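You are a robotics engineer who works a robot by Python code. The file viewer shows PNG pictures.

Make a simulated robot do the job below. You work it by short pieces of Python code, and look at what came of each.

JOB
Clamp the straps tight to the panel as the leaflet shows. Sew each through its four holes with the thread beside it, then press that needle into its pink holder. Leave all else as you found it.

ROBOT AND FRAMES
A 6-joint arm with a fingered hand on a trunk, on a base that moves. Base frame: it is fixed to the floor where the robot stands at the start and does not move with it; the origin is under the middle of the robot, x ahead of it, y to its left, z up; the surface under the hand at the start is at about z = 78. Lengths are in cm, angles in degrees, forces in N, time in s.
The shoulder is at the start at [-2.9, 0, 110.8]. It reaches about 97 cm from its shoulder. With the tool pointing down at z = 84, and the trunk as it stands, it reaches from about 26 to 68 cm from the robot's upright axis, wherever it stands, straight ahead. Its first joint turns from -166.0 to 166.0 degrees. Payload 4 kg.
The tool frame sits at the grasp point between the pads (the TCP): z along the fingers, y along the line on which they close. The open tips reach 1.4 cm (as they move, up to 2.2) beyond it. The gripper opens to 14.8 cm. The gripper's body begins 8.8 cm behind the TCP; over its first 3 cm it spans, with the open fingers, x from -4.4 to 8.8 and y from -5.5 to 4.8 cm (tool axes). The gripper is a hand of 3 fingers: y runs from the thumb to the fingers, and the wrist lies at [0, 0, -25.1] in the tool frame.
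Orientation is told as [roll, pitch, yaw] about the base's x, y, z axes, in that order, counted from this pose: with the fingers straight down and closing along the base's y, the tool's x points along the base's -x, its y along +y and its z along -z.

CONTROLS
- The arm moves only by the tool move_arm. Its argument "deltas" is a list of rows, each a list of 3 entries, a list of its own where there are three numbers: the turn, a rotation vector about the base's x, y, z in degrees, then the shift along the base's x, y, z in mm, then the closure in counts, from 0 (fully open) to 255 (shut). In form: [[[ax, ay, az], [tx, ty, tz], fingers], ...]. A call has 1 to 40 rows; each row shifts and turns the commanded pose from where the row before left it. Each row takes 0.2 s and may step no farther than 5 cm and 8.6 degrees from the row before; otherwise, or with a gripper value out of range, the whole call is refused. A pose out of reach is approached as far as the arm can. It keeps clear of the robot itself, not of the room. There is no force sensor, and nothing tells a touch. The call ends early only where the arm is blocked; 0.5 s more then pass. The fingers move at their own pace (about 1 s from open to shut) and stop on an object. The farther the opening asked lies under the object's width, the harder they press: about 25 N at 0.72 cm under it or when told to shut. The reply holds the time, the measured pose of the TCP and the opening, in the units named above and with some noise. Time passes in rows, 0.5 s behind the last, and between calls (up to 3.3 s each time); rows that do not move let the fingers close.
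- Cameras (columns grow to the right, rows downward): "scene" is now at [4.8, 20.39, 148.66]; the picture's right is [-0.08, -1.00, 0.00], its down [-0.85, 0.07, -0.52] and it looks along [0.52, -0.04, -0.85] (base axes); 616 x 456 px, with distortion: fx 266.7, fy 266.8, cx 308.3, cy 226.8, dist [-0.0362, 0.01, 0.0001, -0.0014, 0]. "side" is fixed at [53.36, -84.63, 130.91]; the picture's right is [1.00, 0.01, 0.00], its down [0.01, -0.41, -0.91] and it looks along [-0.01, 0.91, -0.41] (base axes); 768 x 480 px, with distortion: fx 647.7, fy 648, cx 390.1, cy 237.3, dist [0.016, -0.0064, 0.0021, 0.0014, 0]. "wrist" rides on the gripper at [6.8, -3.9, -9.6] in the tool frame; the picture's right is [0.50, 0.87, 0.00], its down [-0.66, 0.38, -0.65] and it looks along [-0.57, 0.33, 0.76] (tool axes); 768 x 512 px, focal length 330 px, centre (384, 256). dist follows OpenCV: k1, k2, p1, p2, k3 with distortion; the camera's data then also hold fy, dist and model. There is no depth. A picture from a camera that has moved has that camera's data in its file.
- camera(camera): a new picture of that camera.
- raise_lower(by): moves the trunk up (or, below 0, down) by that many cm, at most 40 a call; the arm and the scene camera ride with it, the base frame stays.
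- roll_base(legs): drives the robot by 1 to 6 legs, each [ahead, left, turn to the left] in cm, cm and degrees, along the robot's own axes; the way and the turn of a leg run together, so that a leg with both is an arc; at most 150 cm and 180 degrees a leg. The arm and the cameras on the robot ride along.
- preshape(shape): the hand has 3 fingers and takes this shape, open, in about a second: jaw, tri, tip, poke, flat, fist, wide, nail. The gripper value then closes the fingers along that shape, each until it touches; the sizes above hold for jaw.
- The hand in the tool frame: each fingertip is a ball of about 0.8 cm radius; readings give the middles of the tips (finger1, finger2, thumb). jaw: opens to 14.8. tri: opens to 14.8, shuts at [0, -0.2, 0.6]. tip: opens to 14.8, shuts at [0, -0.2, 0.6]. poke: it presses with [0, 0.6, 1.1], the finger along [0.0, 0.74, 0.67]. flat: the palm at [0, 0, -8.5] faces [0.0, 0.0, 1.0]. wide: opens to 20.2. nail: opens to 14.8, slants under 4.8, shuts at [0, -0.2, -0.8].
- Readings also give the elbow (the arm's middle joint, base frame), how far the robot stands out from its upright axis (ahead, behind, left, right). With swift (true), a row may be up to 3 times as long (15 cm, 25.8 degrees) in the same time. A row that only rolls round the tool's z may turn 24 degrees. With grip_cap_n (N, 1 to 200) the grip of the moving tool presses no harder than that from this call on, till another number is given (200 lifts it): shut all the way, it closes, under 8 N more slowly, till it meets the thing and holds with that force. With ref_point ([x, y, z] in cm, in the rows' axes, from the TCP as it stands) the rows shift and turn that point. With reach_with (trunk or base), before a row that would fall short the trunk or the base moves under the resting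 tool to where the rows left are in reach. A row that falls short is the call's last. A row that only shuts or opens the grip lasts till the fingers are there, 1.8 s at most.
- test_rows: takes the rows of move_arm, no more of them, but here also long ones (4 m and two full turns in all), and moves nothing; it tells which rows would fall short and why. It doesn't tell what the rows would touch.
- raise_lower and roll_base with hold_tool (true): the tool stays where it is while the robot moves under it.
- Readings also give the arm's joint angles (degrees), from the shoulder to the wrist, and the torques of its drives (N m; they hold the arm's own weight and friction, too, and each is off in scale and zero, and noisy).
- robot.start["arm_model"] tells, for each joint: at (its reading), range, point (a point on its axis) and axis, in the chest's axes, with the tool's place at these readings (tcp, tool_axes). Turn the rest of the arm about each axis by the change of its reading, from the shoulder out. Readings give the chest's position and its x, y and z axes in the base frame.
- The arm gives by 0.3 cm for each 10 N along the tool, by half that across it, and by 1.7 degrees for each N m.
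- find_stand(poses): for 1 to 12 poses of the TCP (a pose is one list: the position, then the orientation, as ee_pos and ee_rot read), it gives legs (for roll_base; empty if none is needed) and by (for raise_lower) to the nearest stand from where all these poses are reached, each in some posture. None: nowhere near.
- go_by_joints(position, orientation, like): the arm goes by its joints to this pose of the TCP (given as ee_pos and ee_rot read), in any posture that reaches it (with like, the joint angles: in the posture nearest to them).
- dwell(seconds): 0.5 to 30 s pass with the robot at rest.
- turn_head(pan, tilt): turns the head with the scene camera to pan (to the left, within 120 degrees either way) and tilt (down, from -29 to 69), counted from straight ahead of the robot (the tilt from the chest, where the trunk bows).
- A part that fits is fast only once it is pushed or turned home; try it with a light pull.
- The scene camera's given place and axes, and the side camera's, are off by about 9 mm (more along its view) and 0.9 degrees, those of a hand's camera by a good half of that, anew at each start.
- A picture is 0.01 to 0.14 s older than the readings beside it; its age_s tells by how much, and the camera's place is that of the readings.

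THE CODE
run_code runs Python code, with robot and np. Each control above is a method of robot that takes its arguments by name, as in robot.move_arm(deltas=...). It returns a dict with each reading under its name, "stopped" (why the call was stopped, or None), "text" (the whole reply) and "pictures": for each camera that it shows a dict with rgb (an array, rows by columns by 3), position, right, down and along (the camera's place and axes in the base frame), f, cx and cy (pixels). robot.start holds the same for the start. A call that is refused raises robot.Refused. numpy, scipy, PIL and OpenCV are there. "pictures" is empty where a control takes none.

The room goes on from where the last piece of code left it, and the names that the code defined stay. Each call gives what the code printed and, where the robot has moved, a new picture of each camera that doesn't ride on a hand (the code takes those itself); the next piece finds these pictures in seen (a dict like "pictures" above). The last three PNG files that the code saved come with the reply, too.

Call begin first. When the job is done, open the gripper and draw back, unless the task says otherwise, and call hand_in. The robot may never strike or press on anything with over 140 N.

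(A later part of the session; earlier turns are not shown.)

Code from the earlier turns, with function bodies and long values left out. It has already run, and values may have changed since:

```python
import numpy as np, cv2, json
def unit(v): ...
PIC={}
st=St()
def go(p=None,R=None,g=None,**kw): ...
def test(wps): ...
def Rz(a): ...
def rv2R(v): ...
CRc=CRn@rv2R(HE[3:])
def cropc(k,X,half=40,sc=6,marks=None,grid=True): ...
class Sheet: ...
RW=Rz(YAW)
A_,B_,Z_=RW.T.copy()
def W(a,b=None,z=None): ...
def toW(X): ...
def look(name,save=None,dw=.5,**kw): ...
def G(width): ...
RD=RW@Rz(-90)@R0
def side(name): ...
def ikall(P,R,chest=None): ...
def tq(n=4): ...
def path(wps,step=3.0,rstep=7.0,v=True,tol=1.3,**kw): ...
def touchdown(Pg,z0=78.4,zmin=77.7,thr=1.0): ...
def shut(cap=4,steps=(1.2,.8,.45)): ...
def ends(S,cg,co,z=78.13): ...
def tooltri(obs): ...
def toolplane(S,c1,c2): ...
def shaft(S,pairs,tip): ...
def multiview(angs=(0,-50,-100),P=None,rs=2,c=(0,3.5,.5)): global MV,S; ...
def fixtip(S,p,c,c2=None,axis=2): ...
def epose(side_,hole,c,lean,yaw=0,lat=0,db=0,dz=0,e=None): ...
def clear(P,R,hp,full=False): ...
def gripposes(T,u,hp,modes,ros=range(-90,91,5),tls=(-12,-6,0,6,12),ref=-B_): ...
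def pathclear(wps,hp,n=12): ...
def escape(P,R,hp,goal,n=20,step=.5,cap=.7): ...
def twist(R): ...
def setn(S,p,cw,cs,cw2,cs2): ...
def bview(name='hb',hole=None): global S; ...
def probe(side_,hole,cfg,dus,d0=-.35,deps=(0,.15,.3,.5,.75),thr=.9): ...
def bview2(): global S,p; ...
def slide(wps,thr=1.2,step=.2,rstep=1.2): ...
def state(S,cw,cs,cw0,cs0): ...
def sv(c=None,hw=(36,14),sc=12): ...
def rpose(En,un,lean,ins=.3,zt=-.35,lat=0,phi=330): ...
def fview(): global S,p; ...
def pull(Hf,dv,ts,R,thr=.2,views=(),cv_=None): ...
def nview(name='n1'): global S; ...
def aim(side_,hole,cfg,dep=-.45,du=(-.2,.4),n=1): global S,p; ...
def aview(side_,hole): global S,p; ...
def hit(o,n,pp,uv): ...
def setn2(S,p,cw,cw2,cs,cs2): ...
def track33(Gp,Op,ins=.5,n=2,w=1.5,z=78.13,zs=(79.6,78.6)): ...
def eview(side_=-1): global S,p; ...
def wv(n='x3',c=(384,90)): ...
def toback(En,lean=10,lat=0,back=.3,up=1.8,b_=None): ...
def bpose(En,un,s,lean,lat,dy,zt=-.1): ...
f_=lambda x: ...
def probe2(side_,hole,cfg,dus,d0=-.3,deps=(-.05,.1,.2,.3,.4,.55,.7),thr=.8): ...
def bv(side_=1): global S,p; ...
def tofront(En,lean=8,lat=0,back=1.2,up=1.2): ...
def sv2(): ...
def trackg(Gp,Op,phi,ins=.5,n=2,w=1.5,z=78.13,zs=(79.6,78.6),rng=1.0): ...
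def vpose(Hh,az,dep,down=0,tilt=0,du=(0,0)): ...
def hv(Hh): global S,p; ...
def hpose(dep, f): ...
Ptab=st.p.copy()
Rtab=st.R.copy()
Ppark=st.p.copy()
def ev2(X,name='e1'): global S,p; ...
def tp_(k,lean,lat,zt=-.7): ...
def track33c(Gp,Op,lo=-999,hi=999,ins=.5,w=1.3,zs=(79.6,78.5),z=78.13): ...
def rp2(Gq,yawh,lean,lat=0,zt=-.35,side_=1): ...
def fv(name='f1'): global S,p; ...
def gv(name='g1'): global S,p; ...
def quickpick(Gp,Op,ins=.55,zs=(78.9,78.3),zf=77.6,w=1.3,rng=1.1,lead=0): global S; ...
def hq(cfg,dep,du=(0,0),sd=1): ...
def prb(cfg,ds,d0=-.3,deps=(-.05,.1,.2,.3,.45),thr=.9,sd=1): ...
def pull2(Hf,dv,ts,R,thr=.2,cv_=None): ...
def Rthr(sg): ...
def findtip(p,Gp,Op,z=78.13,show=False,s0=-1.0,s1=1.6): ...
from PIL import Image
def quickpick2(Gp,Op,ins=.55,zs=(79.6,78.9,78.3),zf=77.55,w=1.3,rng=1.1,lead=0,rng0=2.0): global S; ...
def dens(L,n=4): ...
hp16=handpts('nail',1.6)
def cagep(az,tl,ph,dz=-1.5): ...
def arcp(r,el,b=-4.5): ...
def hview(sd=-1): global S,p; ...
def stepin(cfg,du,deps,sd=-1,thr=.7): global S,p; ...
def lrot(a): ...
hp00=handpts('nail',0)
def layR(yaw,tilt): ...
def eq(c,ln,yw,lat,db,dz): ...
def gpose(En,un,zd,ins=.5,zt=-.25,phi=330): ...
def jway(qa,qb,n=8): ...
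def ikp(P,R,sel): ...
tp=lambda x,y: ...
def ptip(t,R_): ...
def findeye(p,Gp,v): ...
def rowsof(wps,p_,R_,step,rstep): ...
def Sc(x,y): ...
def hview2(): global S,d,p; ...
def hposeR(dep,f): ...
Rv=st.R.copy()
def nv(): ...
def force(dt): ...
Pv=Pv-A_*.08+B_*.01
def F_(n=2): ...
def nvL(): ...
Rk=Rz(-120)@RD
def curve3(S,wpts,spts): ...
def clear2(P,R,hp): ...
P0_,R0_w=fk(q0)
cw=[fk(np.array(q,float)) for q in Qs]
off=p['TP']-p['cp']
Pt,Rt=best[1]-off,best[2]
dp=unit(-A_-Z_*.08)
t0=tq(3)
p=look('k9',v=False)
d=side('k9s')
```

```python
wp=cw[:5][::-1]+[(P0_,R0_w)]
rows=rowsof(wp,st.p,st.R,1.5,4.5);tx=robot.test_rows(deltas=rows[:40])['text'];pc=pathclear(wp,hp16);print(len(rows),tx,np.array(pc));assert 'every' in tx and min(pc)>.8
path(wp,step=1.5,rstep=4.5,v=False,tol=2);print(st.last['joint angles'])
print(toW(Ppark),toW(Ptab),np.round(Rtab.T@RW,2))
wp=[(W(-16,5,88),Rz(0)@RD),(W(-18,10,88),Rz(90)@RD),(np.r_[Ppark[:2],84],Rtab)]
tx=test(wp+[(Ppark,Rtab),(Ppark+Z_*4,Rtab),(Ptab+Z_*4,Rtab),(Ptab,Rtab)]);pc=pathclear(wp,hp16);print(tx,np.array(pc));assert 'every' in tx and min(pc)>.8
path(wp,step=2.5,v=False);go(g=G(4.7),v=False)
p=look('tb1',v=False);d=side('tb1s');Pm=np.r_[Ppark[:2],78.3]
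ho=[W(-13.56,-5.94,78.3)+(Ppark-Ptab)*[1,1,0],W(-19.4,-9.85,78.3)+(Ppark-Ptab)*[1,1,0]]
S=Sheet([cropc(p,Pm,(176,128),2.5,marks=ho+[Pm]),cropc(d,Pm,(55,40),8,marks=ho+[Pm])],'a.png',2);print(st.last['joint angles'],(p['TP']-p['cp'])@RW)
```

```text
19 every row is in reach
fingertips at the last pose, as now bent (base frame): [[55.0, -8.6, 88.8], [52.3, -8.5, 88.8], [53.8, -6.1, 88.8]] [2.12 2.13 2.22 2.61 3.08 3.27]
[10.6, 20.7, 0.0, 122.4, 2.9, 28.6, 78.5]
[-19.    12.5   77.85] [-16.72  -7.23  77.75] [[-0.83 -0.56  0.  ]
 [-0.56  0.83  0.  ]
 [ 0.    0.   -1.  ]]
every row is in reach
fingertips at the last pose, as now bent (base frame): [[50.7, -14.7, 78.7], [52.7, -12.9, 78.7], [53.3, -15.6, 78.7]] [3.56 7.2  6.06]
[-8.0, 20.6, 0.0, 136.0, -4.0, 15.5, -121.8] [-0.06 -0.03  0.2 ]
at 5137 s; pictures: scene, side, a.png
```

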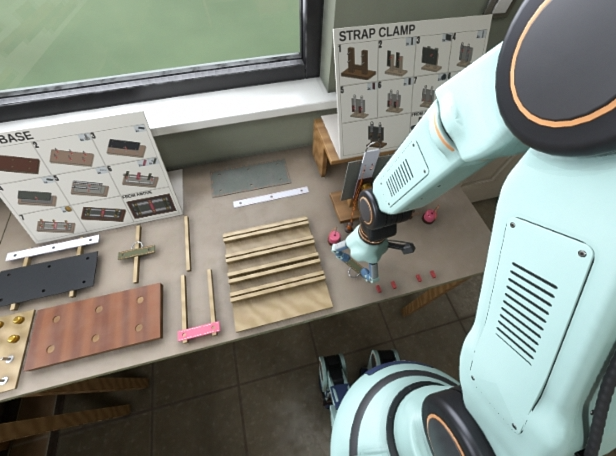

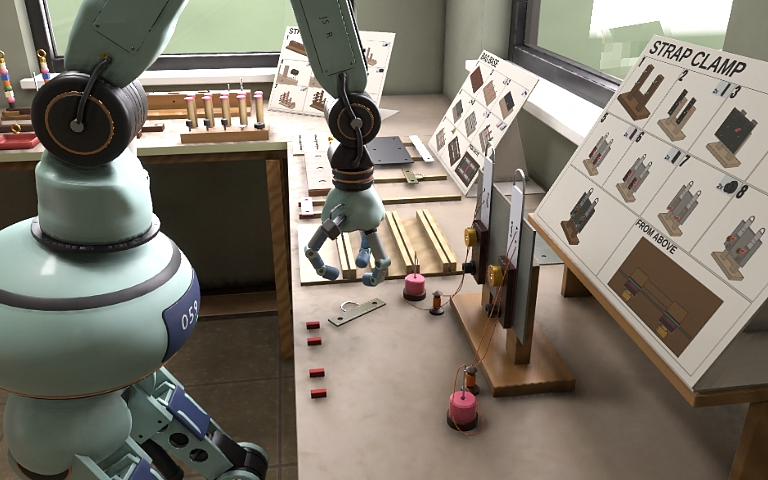

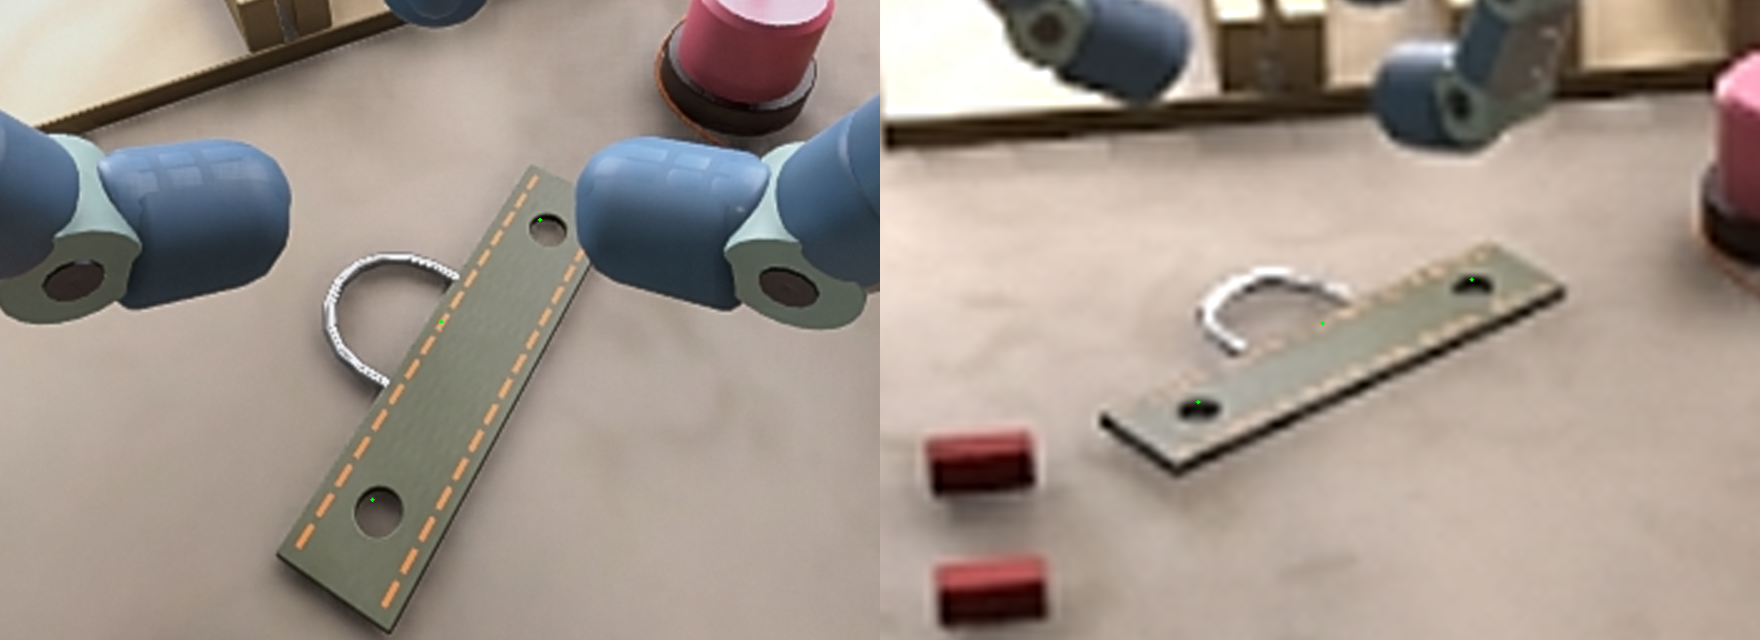

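```python
touchdown(Ppark,z0=78.45,zmin=77.6);go(st.p+Z_*.05,v=False)
p=look('tb2',v=False);fr=[cropc(p,(384,200),(220,160),2)]
shut(5,());go(st.p+Z_*3,step=.8,v=False)
p=look('tb3',v=False);d=side('tb3s');S=Sheet(fr+[cropc(p,(384,200),(220,160),2),cropc(d,st.p,(55,40),8)],'a.png',2);print(st.last['grip_width'])
```

```text
down at 77.6 78.03 [-0.12  1.72  0.06  1.51  0.03 -0.02 -0.04] [[2.7, 1.55, -0.88], [-2.7, 1.48, -0.88], [0.02, -3.2, -0.79]]
3.55 [[2.05, 1.29, -0.81], [-2.03, 1.24, -0.85], [-0.05, -2.5, -0.75]]
3.04
at 5154 s; pictures: scene, side, a.png
```

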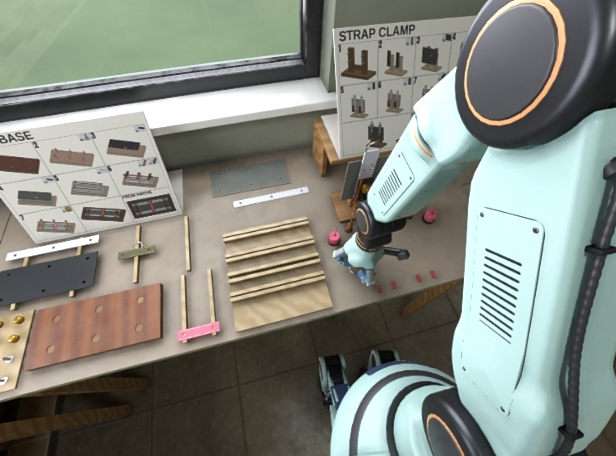

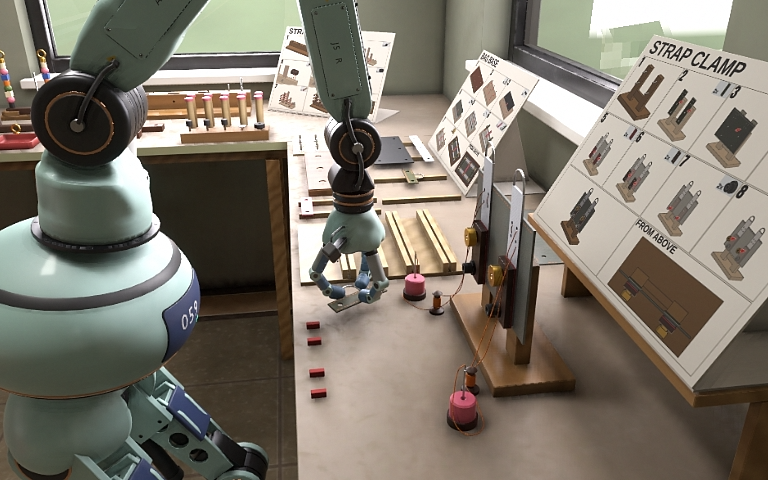

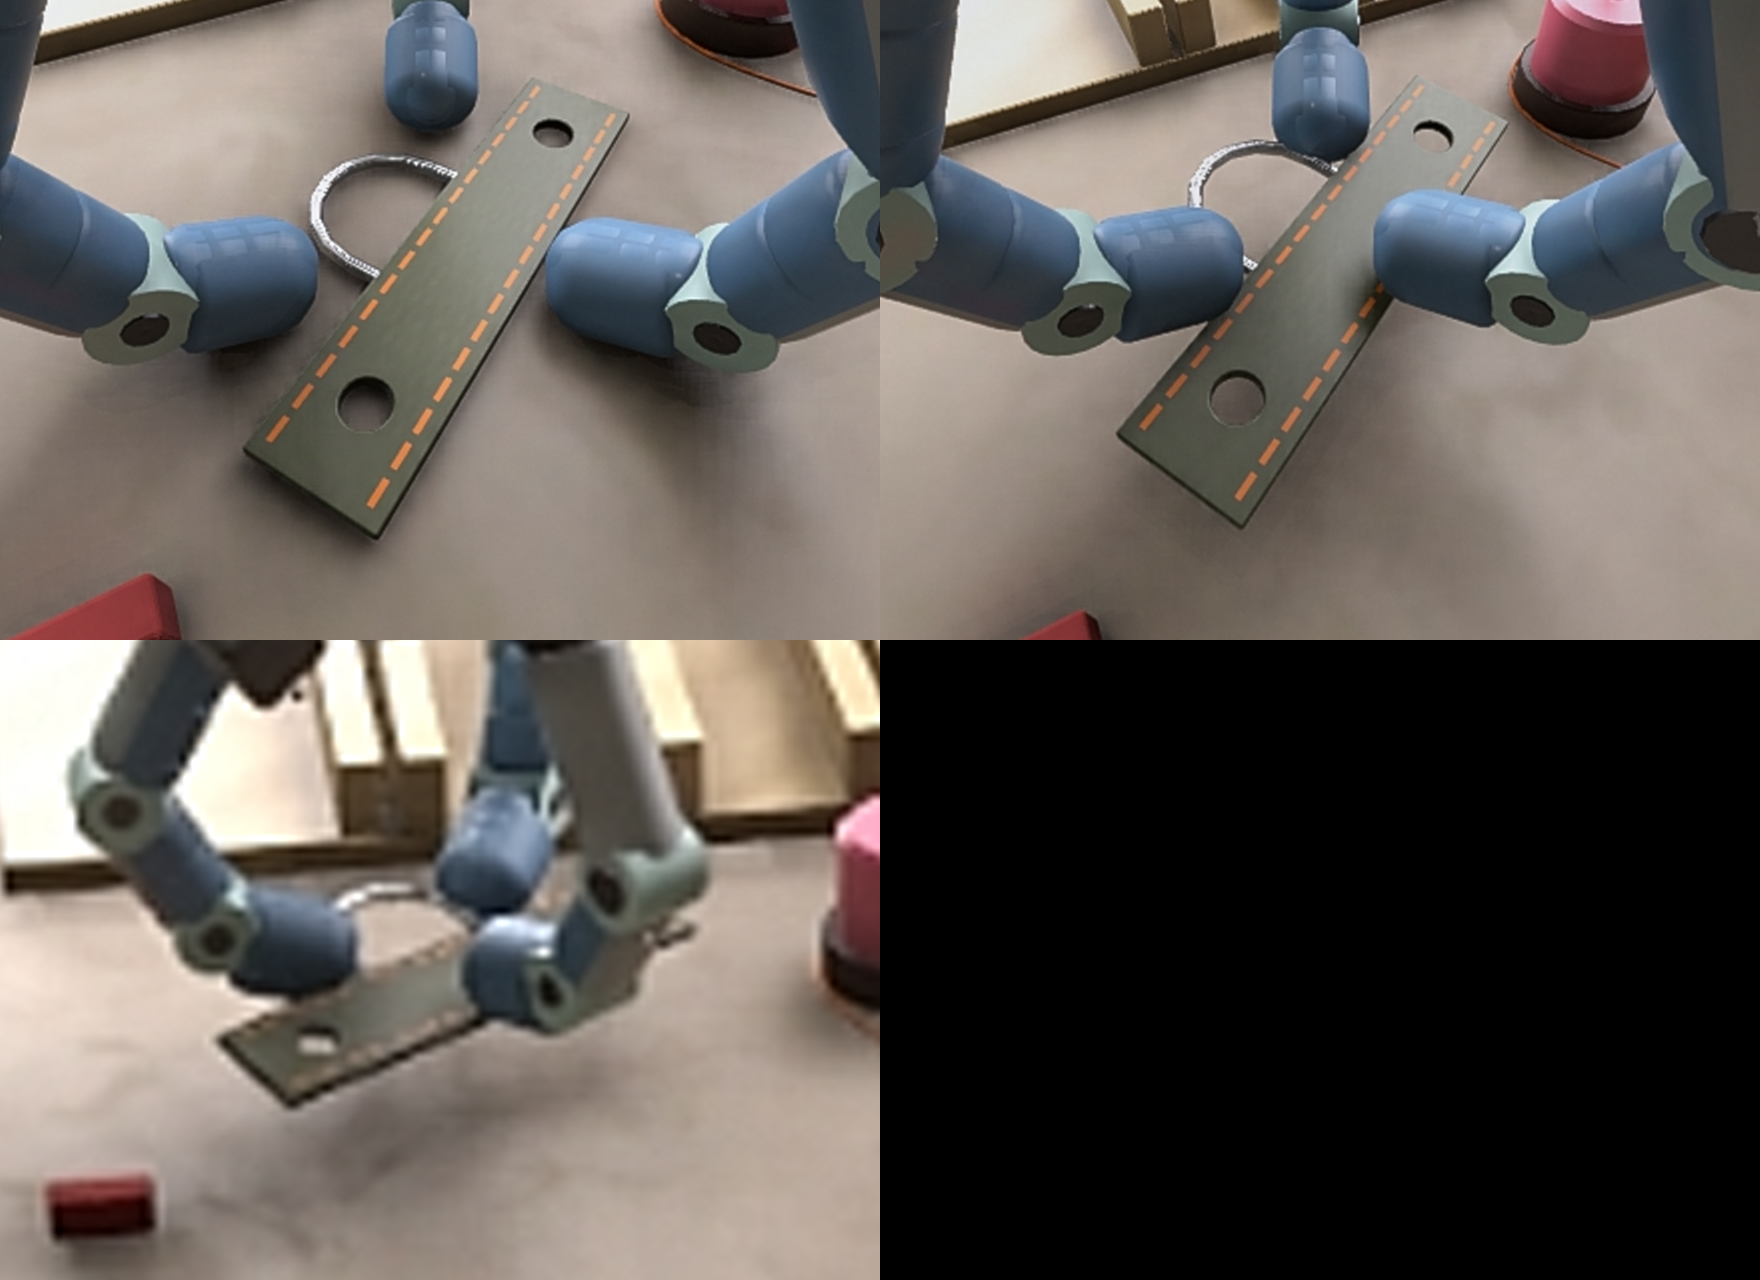

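```python
wp=[(np.r_[Ptab[:2],80.2],Rtab)];tx=test(wp+[(Ptab,Rtab)]);assert 'every' in tx
path(wp,step=1.5,v=False)
touchdown(Ptab,z0=78.4,zmin=77.5,thr=.8);go(st.p+Z_*.1,v=False);go(g=G(4.7),v=False);go(st.p+Z_*6,step=1,v=False)
p=look('tb4',v=False);d=side('tb4s');ho=[W(-13.56,-5.94,78.3),W(-19.4,-9.85,78.3)];Pm=np.r_[Ptab[:2],78.3]
S=Sheet([cropc(p,Pm,(176,128),2.5,marks=ho),cropc(d,Pm,(55,40),8,marks=ho)],'a.png',2)
```

```text
down at 77.75 78.02 [-0.16  0.93 -0.13  1.15 -0.02  0.02  0.02] [[2.09, 1.01, -0.76], [-2.0, 0.88, -0.77], [0.0, -2.18, -1.1]]
at 5172 s; pictures: scene, side, a.png
```

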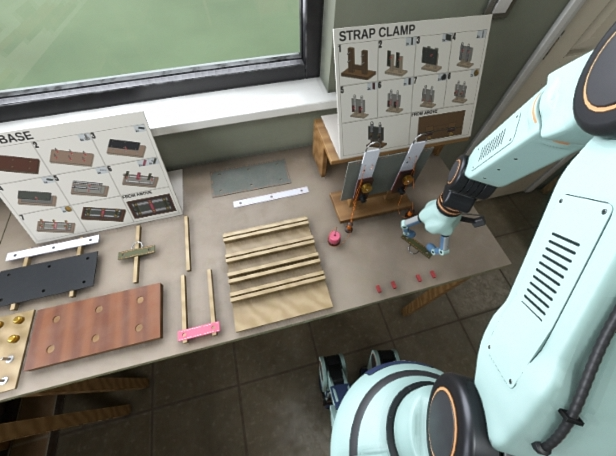

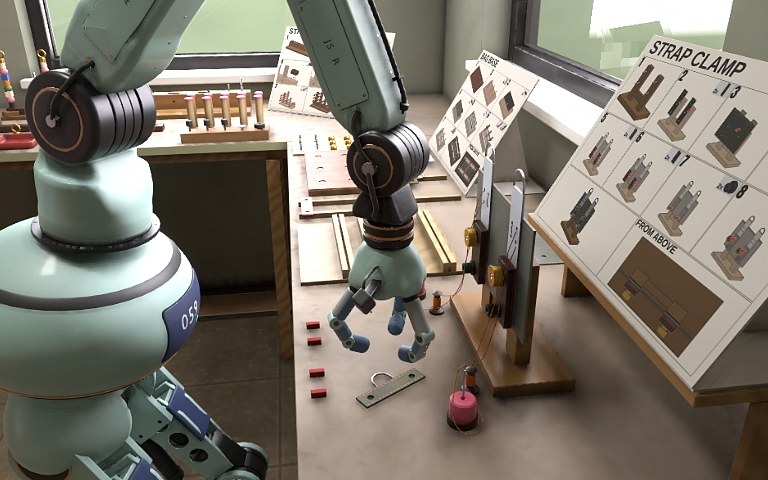

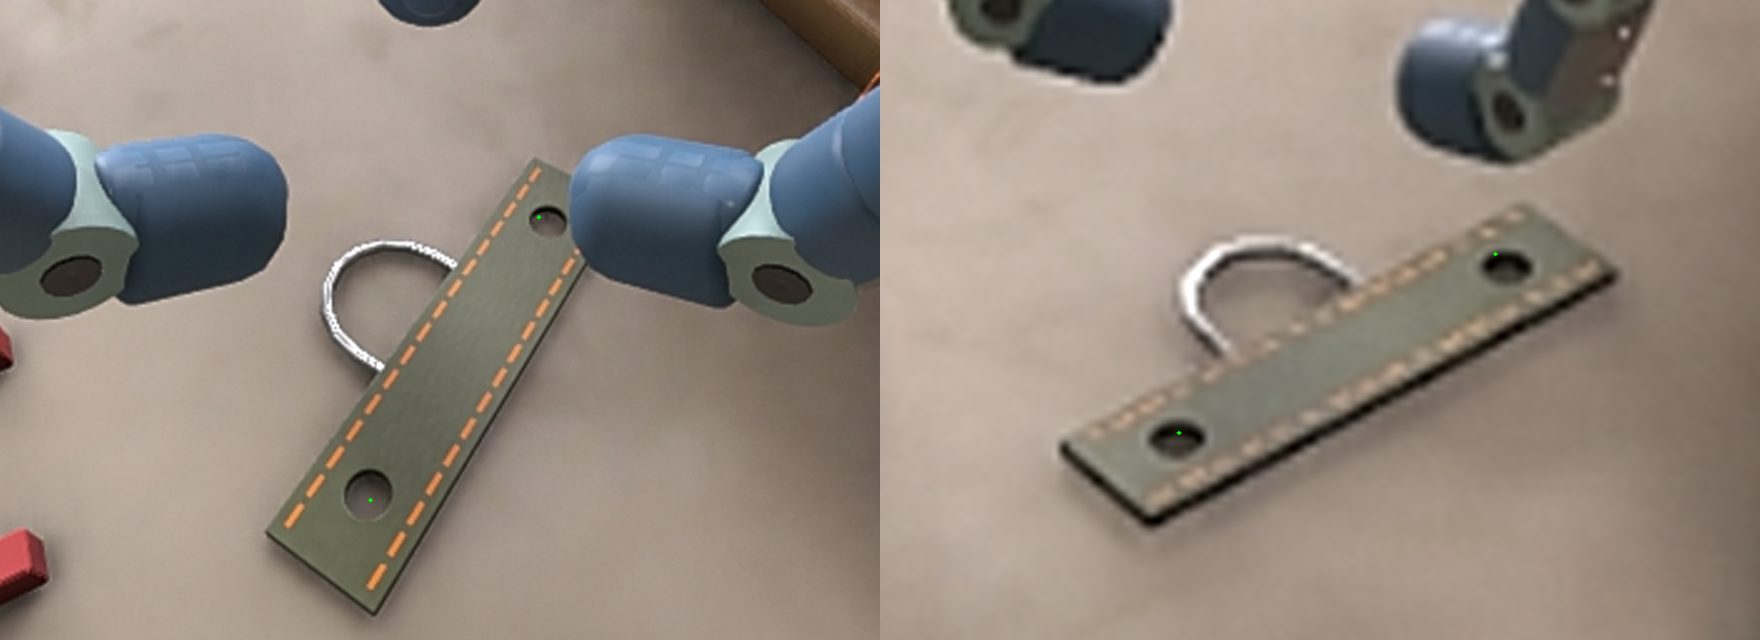

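```python
go(st.p+Z_*6,g=G(1.7),v=False)
wp=[(Pv+Z_*7,Rz(90)@Rv),(Pv+Z_*3.5,Rz(90)@Rv)];tx=test(wp);pc=pathclear(wp,hp16);assert 'every' in tx and min(pc)>1
path(wp,step=2,v=False);fr=[nv()];go(Pv+Z_*3.5,Rv,v=False);fr.append(nv())
wp=[(Pv+Z_*10,Rv),(W(-12,-10,111),Rz(0)@RD),(W(-9,-7,112),Rz(-90)@RD),(W(0,-6,112),Rk),(W(2.2,-6,109.5),Rk)]
tx=test(wp);pc=pathclear(wp,hp16);print(tx,np.array(pc));assert 'every' in tx and min(pc)>1
path(wp,step=3,v=False)
p=look('k3',v=False);fr+=[cropc(p,W(.1,-6,98),(44,32),10)]
go(W(2.2,6.1,109.5),Rk,v=False);p=look('k4',v=False);fr+=[cropc(p,W(.1,6.1,98),(44,32),10)]
S=Sheet(fr,'a.png',2)
```

```text
[ -9.17 -15.28  87.68] [[1.3, 0.82, -0.84], [-1.4, 0.9, -0.84], [-0.03, -1.74, -0.83]]
[ -9.03 -15.34  87.74] [[1.3, 0.82, -0.84], [-1.4, 0.9, -0.84], [-0.03, -1.74, -0.83]]
every row is in reach
fingertips at the last pose, as now bent (base frame): [[71.6, -11.3, 110.5], [69.0, -10.3, 110.5], [71.2, -8.4, 110.5]] [4.4  5.16 7.51 5.2  2.81]
at 5187 s; pictures: scene, side, a.png
```

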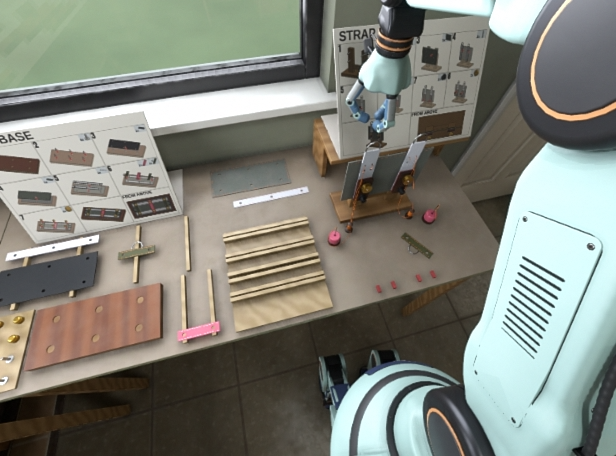

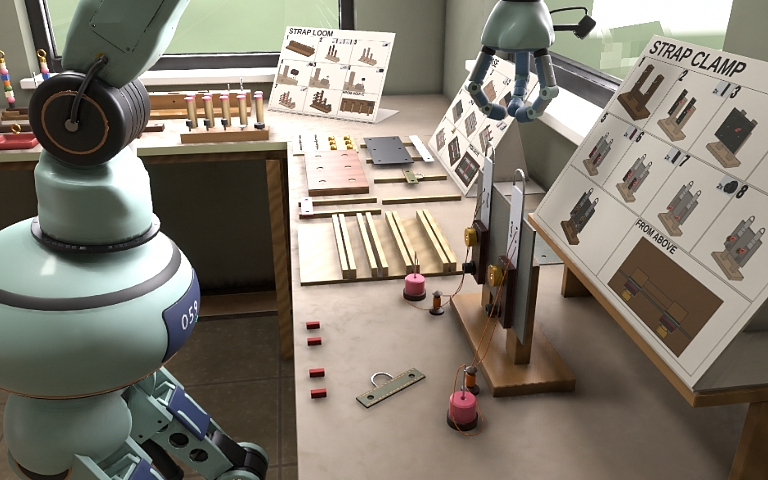

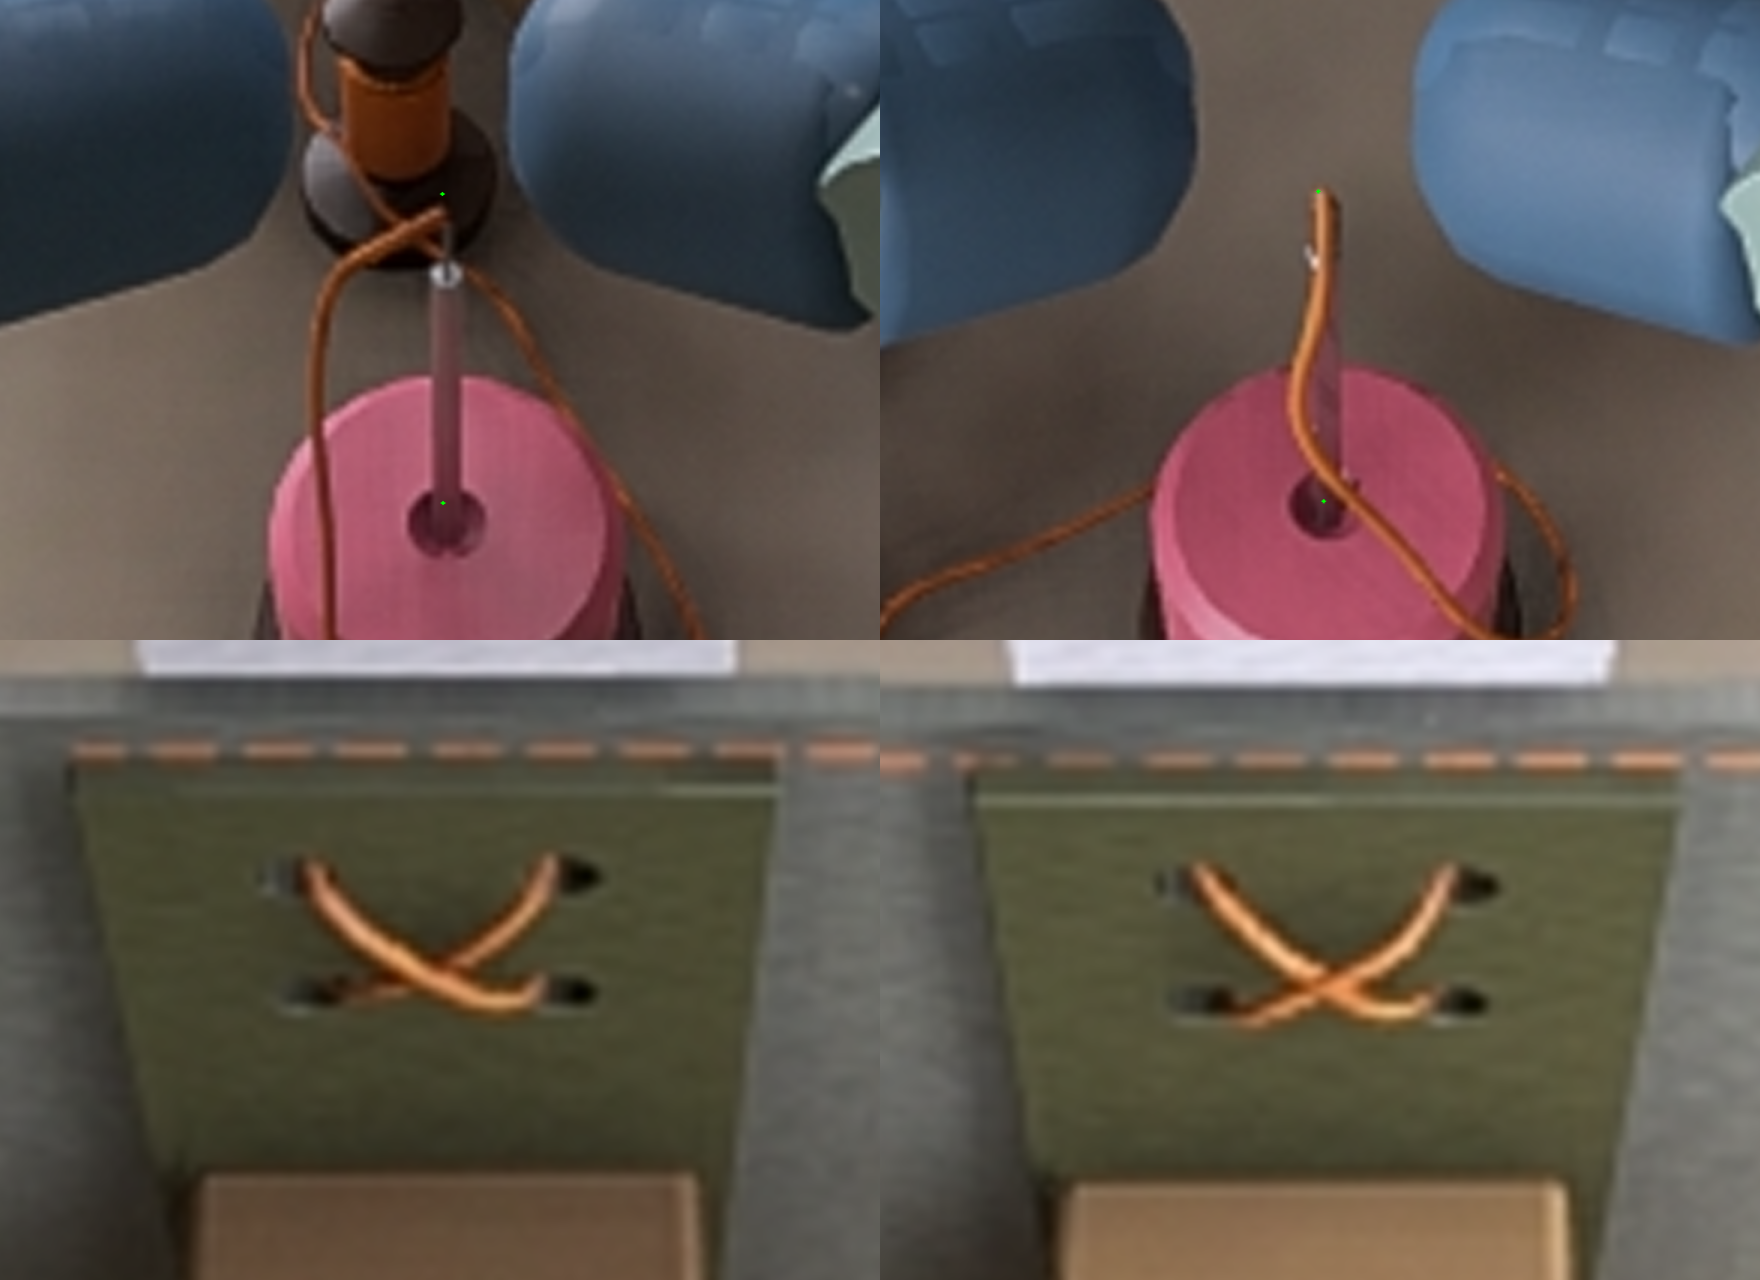

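```python
Rl2=rv2R(-B_*np.radians(35))@Rz(60)@RD
wp=[(W(0,4,113),Rk),(W(-10,2,114),Rz(-40)@RD),(W(-12,-2,112),Rz(50)@RD),(W(-9,-4,114),Rl2)]
tx=test(wp);pc=pathclear(wp,hp16);print(tx,np.array(pc));assert 'every' in tx and min(pc)>1
path(wp,step=3,v=False);go(g=0,v=False)
p=look('z1',v=False);Image.fromarray(p['rgb']).rotate(180).resize((1536,1024),Image.BICUBIC).save('b.png')
Rl3=rv2R(-B_*np.radians(12))@Rz(60)@RD
wp=[(W(-14,0,108),Rz(60)@RD),(W(-16,0,100),Rl3)];tx=test(wp);assert 'every' in tx
path(wp,step=2,v=False)
p=look('z2',v=False);Image.fromarray(cropc(p,W(-2,0,91),(240,160),3.2)[0]).save('c.png')
```

```text
every row is in reach
fingertips at the last pose, as now bent (base frame): [[57.9, -8.7, 114.4], [60.1, -9.7, 115.8], [58.3, -11.5, 114.4]] [2.81 6.29 9.48 9.48]
at 5199 s; pictures: scene, side, b.png, c.png
```

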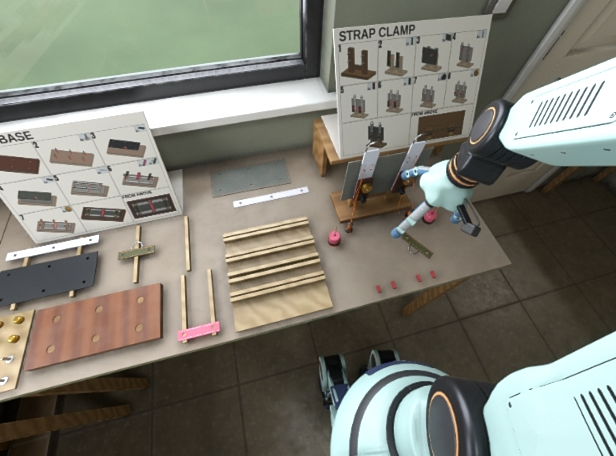

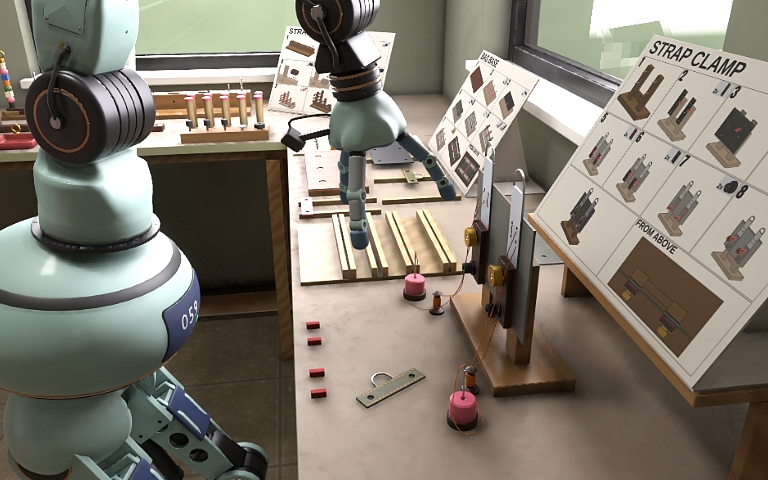

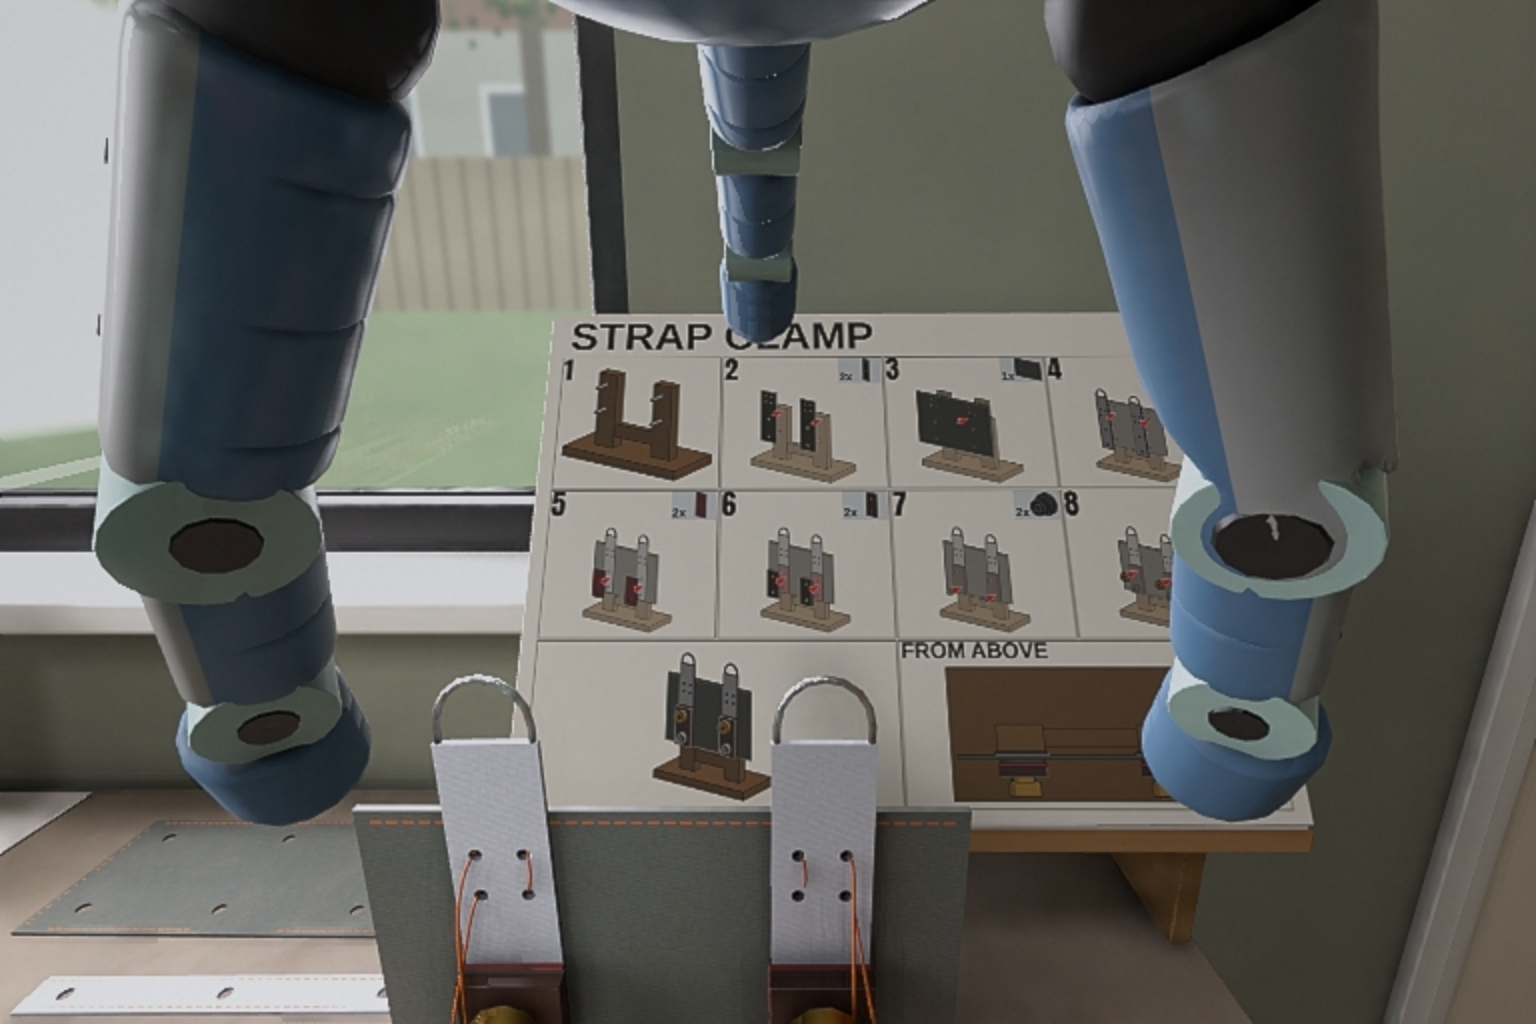

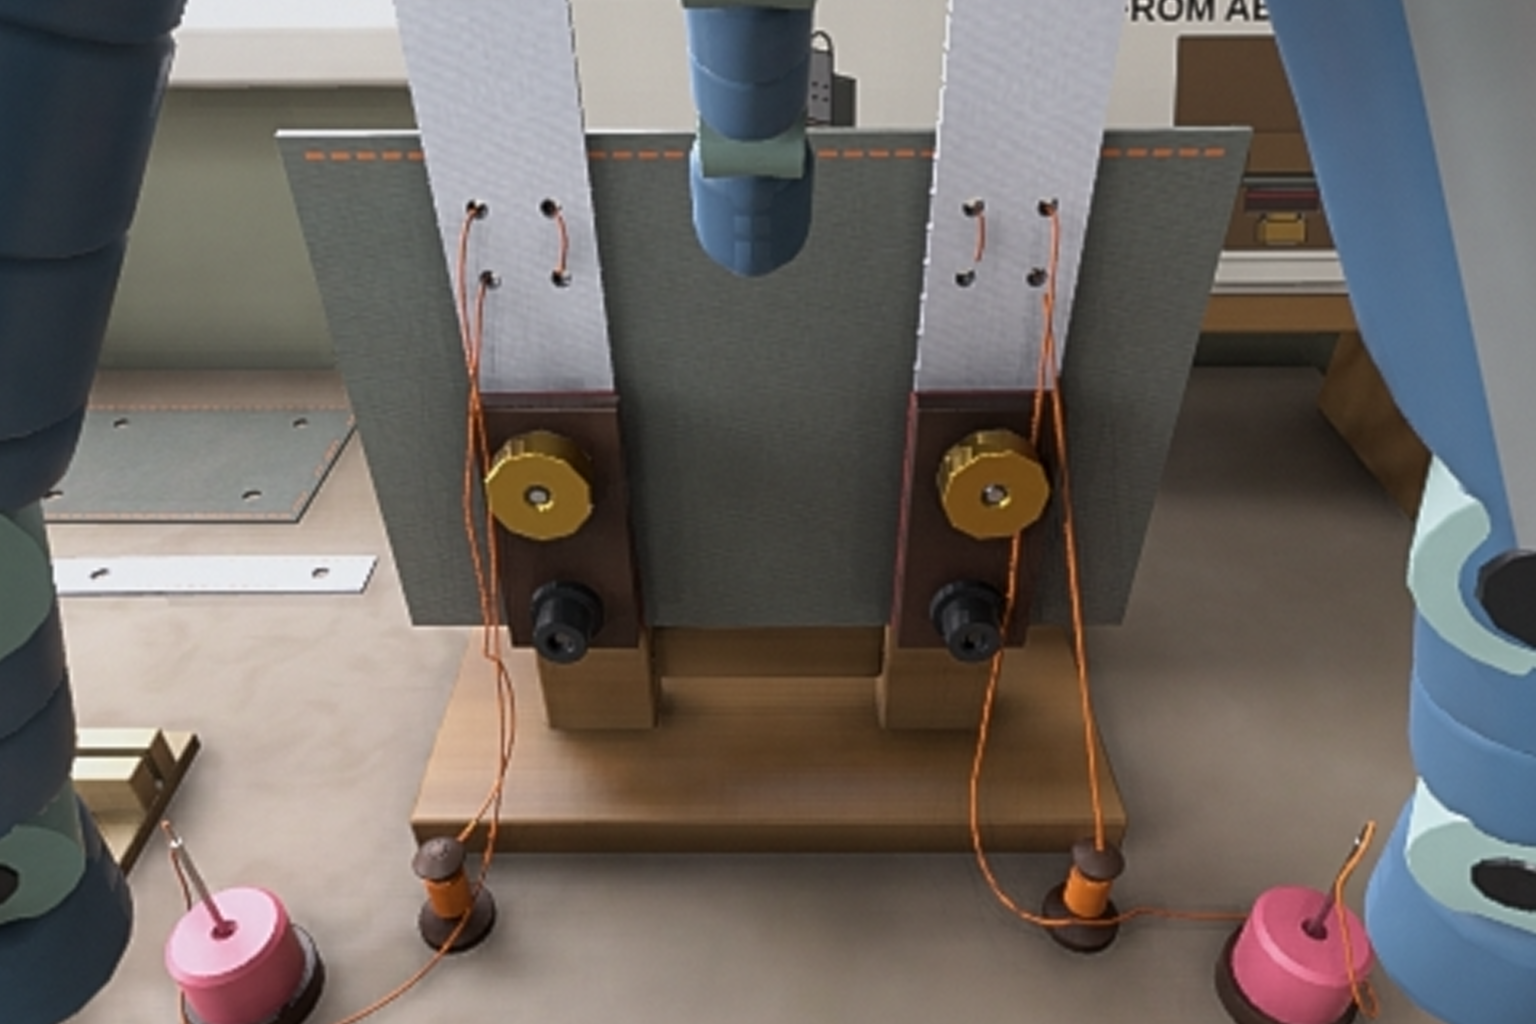

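```python
go(st.p+Z_*3-A_*1,g=G(3.0),v=False)
Rc_=rv2R(-B_*np.radians(25))@Rz(60)@RD
def camat(X,R_,dist,down=0):
    ax=R_@CRc[:,2] if False else None
    return None
p0_=PIC['z2'];Cc=p0_['TR'].T@(np.array(p0_['position'])-p0_['TP']);Al=p0_['TR'].T@np.array(p0_['along']);print(Cc,Al,Rc_@Al@RW)
Pc=W(-6.3,-6,102.5);print(toW(Pc+Rc_@Cc),clear(Pc,Rc_,hp16,True),[np.round(q) for q in ikall(Pc,Rc_)])
wp=[(Pc-A_*4+Z_*1,Rc_),(Pc,Rc_)];tx=test(wp);pc=pathclear(wp,hp16);print(tx,pc)
```

```text
[ 6.95 -4.22 -9.88] [-0.57  0.33  0.76] [ 0.91 -0.   -0.41]
[-17.84  -6.18 108.02] (np.float64(1.49), array([-4.34,  2.51, -3.12,  0.8 ]), array([ -0.85,  -0.45,  -6.17,  -5.77, 104.  , 106.9 ]), np.float64(14.71), array([-3.19,  1.84, -1.32,  0.8 ])) [array([  20.,    7.,    0.,  118.,   32.,   29., -115.]), array([  20.,    7.,    0.,  118., -148.,  -29.,   65.])]
every row is in reach
fingertips at the last pose, as now bent (base frame): [[59.7, -7.6, 101.2], [66.6, -10.7, 104.3], [60.8, -16.7, 101.0]] [np.float64(5.61), np.float64(1.49)]
at 5200 s; pictures: scene, side
```

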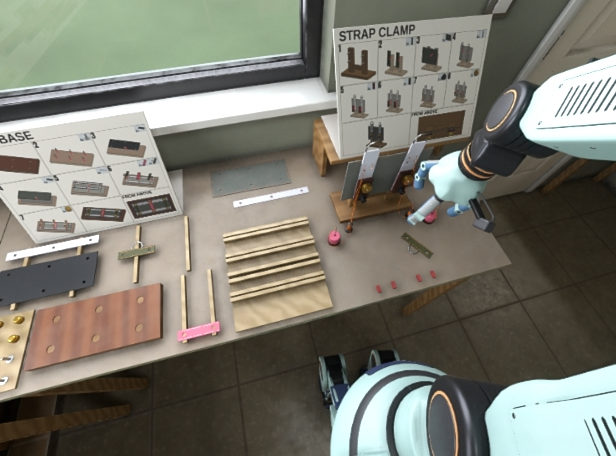

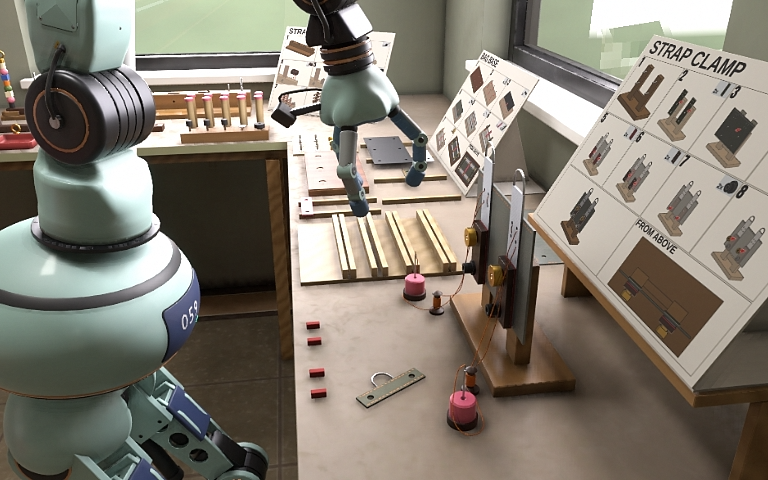

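```python
go(g=G(1.6),v=False);tq(2)
def viewposes(Hc,sd,hp=hp16,ds=(11,12,13,14,15,16,18)):
    out=[]
    for d_ in ds:
        C=Hc+A_*sd*d_
        for yw in range(-180,180,10):
            for ln in (-10,0,10,20,30,40):
                R_=Rz(yw)@rv2R(-B_*np.radians(ln))@Rz(60)@RD;P_=C-R_@Cc;dr=R_.T@unit(Hc-C)
                rt_=np.array([.5,.87,0]);dn_=np.array([-.66,.38,-.65]);zc=dr@Al
                if zc<.3 or abs(dr@rt_)/zc>.95 or abs(dr@dn_)/zc>.62: continue
                v_=hp[:,:3]-Cc;t_=v_@dr;m=(t_>3);gap=(np.linalg.norm(v_-t_[:,None]*dr,axis=1)-hp[:,3]-t_*.1)[m].min()
                if gap<0: continue
                c=clear(P_,R_,hp)
                if c>1.0: out.append((d_,yw,ln,round(c,1),round(gap,2),P_,R_))
        if len(out)>3: break
    return out
Hc=W(-.82,-5.97,98.3);vp=viewposes(Hc,-1)
for v_ in vp[:12]: print(np.array(v_[:5],float),np.round(toW(v_[5]),1),[np.round(q) for q in ikall(v_[5],v_[6]) if abs(q[4])<100])
```

```text
[ 16.   -20.    30.     1.3    0.08] [-5.5 -9.9 93.8] [array([  19.,   17.,    0.,  124.,   77.,    7., -143.])]
[ 16.   -20.    40.     1.8    0.21] [ -4.9 -10.1  96. ] [array([ 20.,  15.,   0., 129., -35., -14., -31.])]
[16.   10.   40.    1.1   0.37] [-4.5 -3.6 96. ] [array([ 22.,  15.,   0., 128., -82., -28., -11.]), array([ 22.,  15.,   0., 128.,  98.,  28., 169.])]
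[ 18.   -20.    30.     3.3    0.08] [-7.5 -9.9 93.8] [array([  20.,   15.,    0.,  127.,   89.,    8., -157.]), array([ 20.,  15.,   0., 127., -91.,  -8.,  23.])]
[ 18.   -20.    40.     3.8    0.21] [ -6.9 -10.1  96. ] [array([ 21.,  13.,   0., 132., -36., -16., -32.])]
[ 18.   -10.    30.     2.2    0.13] [-7.  -7.9 93.8] [array([ 21.,  15.,   0., 127., -95., -13.,  19.]), array([  21.,   15.,    0.,  127.,   85.,   13., -161.])]
[ 18.   -10.    40.     2.9    0.05] [-6.4 -8.  96. ] [array([ 22.,  13.,   0., 132., -55., -20., -21.])]
[18.   10.   20.    1.3   0.18] [-8.  -3.9 91.8] [array([  18.,   18.,    0.,  122.,   44.,   21., -137.])]
[18.   10.   30.    2.3   0.49] [-7.1 -3.7 93.8] [array([  21.,   15.,    0.,  127.,   76.,   22., -170.])]
[18.   10.   40.    3.    0.37] [-6.5 -3.6 96. ] [array([ 24.,  14.,   0., 131., -81., -30., -14.]), array([ 24.,  14.,   0., 131.,  99.,  30., 166.])]
at 5204 s; pictures: scene, side
```

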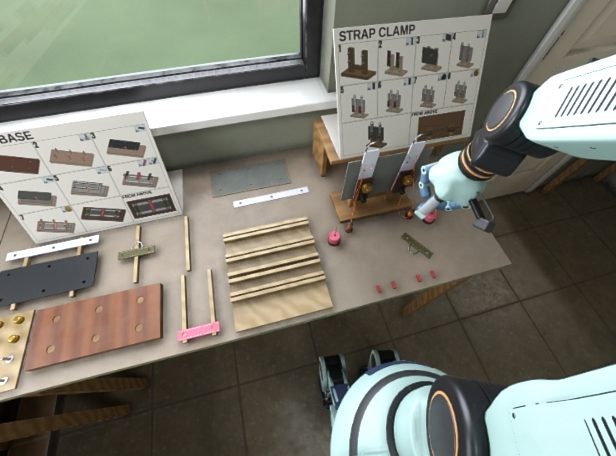

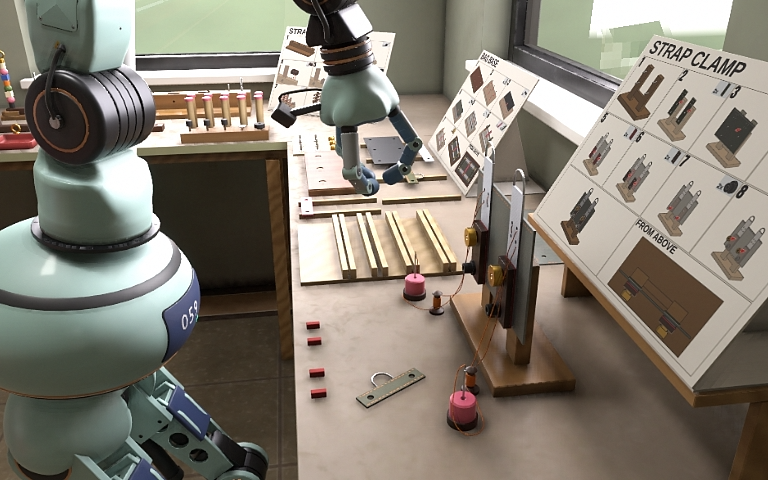

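```python
v_=[v for v in vp if v[:3]==(18,10,20)][0];Pc,Rc_=v_[5],v_[6]
wp=[(Pc-A_*3+Z_*3,Rc_),(Pc,Rc_)];tx=test(wp);pc=pathclear(wp,hp16);print(tx,pc);assert 'every' in tx and min(pc)>1
path(wp,step=1.5,v=False)
def avgshot(nm,n=4):
    p=look(nm,v=False);ims=[p['rgb']]+[robot.camera(camera='wrist')['pictures']['wrist']['rgb'] for i in range(n-1)];p['rgb']=np.mean(ims,0).astype(np.uint8);return p
p=avgshot('c1');fr=[cropc(p,Hc,(44,40),10)]
go(Pc+Z_*3.5+B_*0,Rc_,v=False);p=avgshot('c2');fr+=[cropc(p,Hc,(44,40),10)]
S=Sheet(fr,'a.png',2)
```

```text
every row is in reach
fingertips at the last pose, as now bent (base frame): [[58.8, -8.6, 92.5], [61.5, -9.2, 93.3], [59.8, -11.2, 92.5]] [np.float64(5.07), np.float64(1.29)]
at 5208 s; pictures: scene, side, a.png
```

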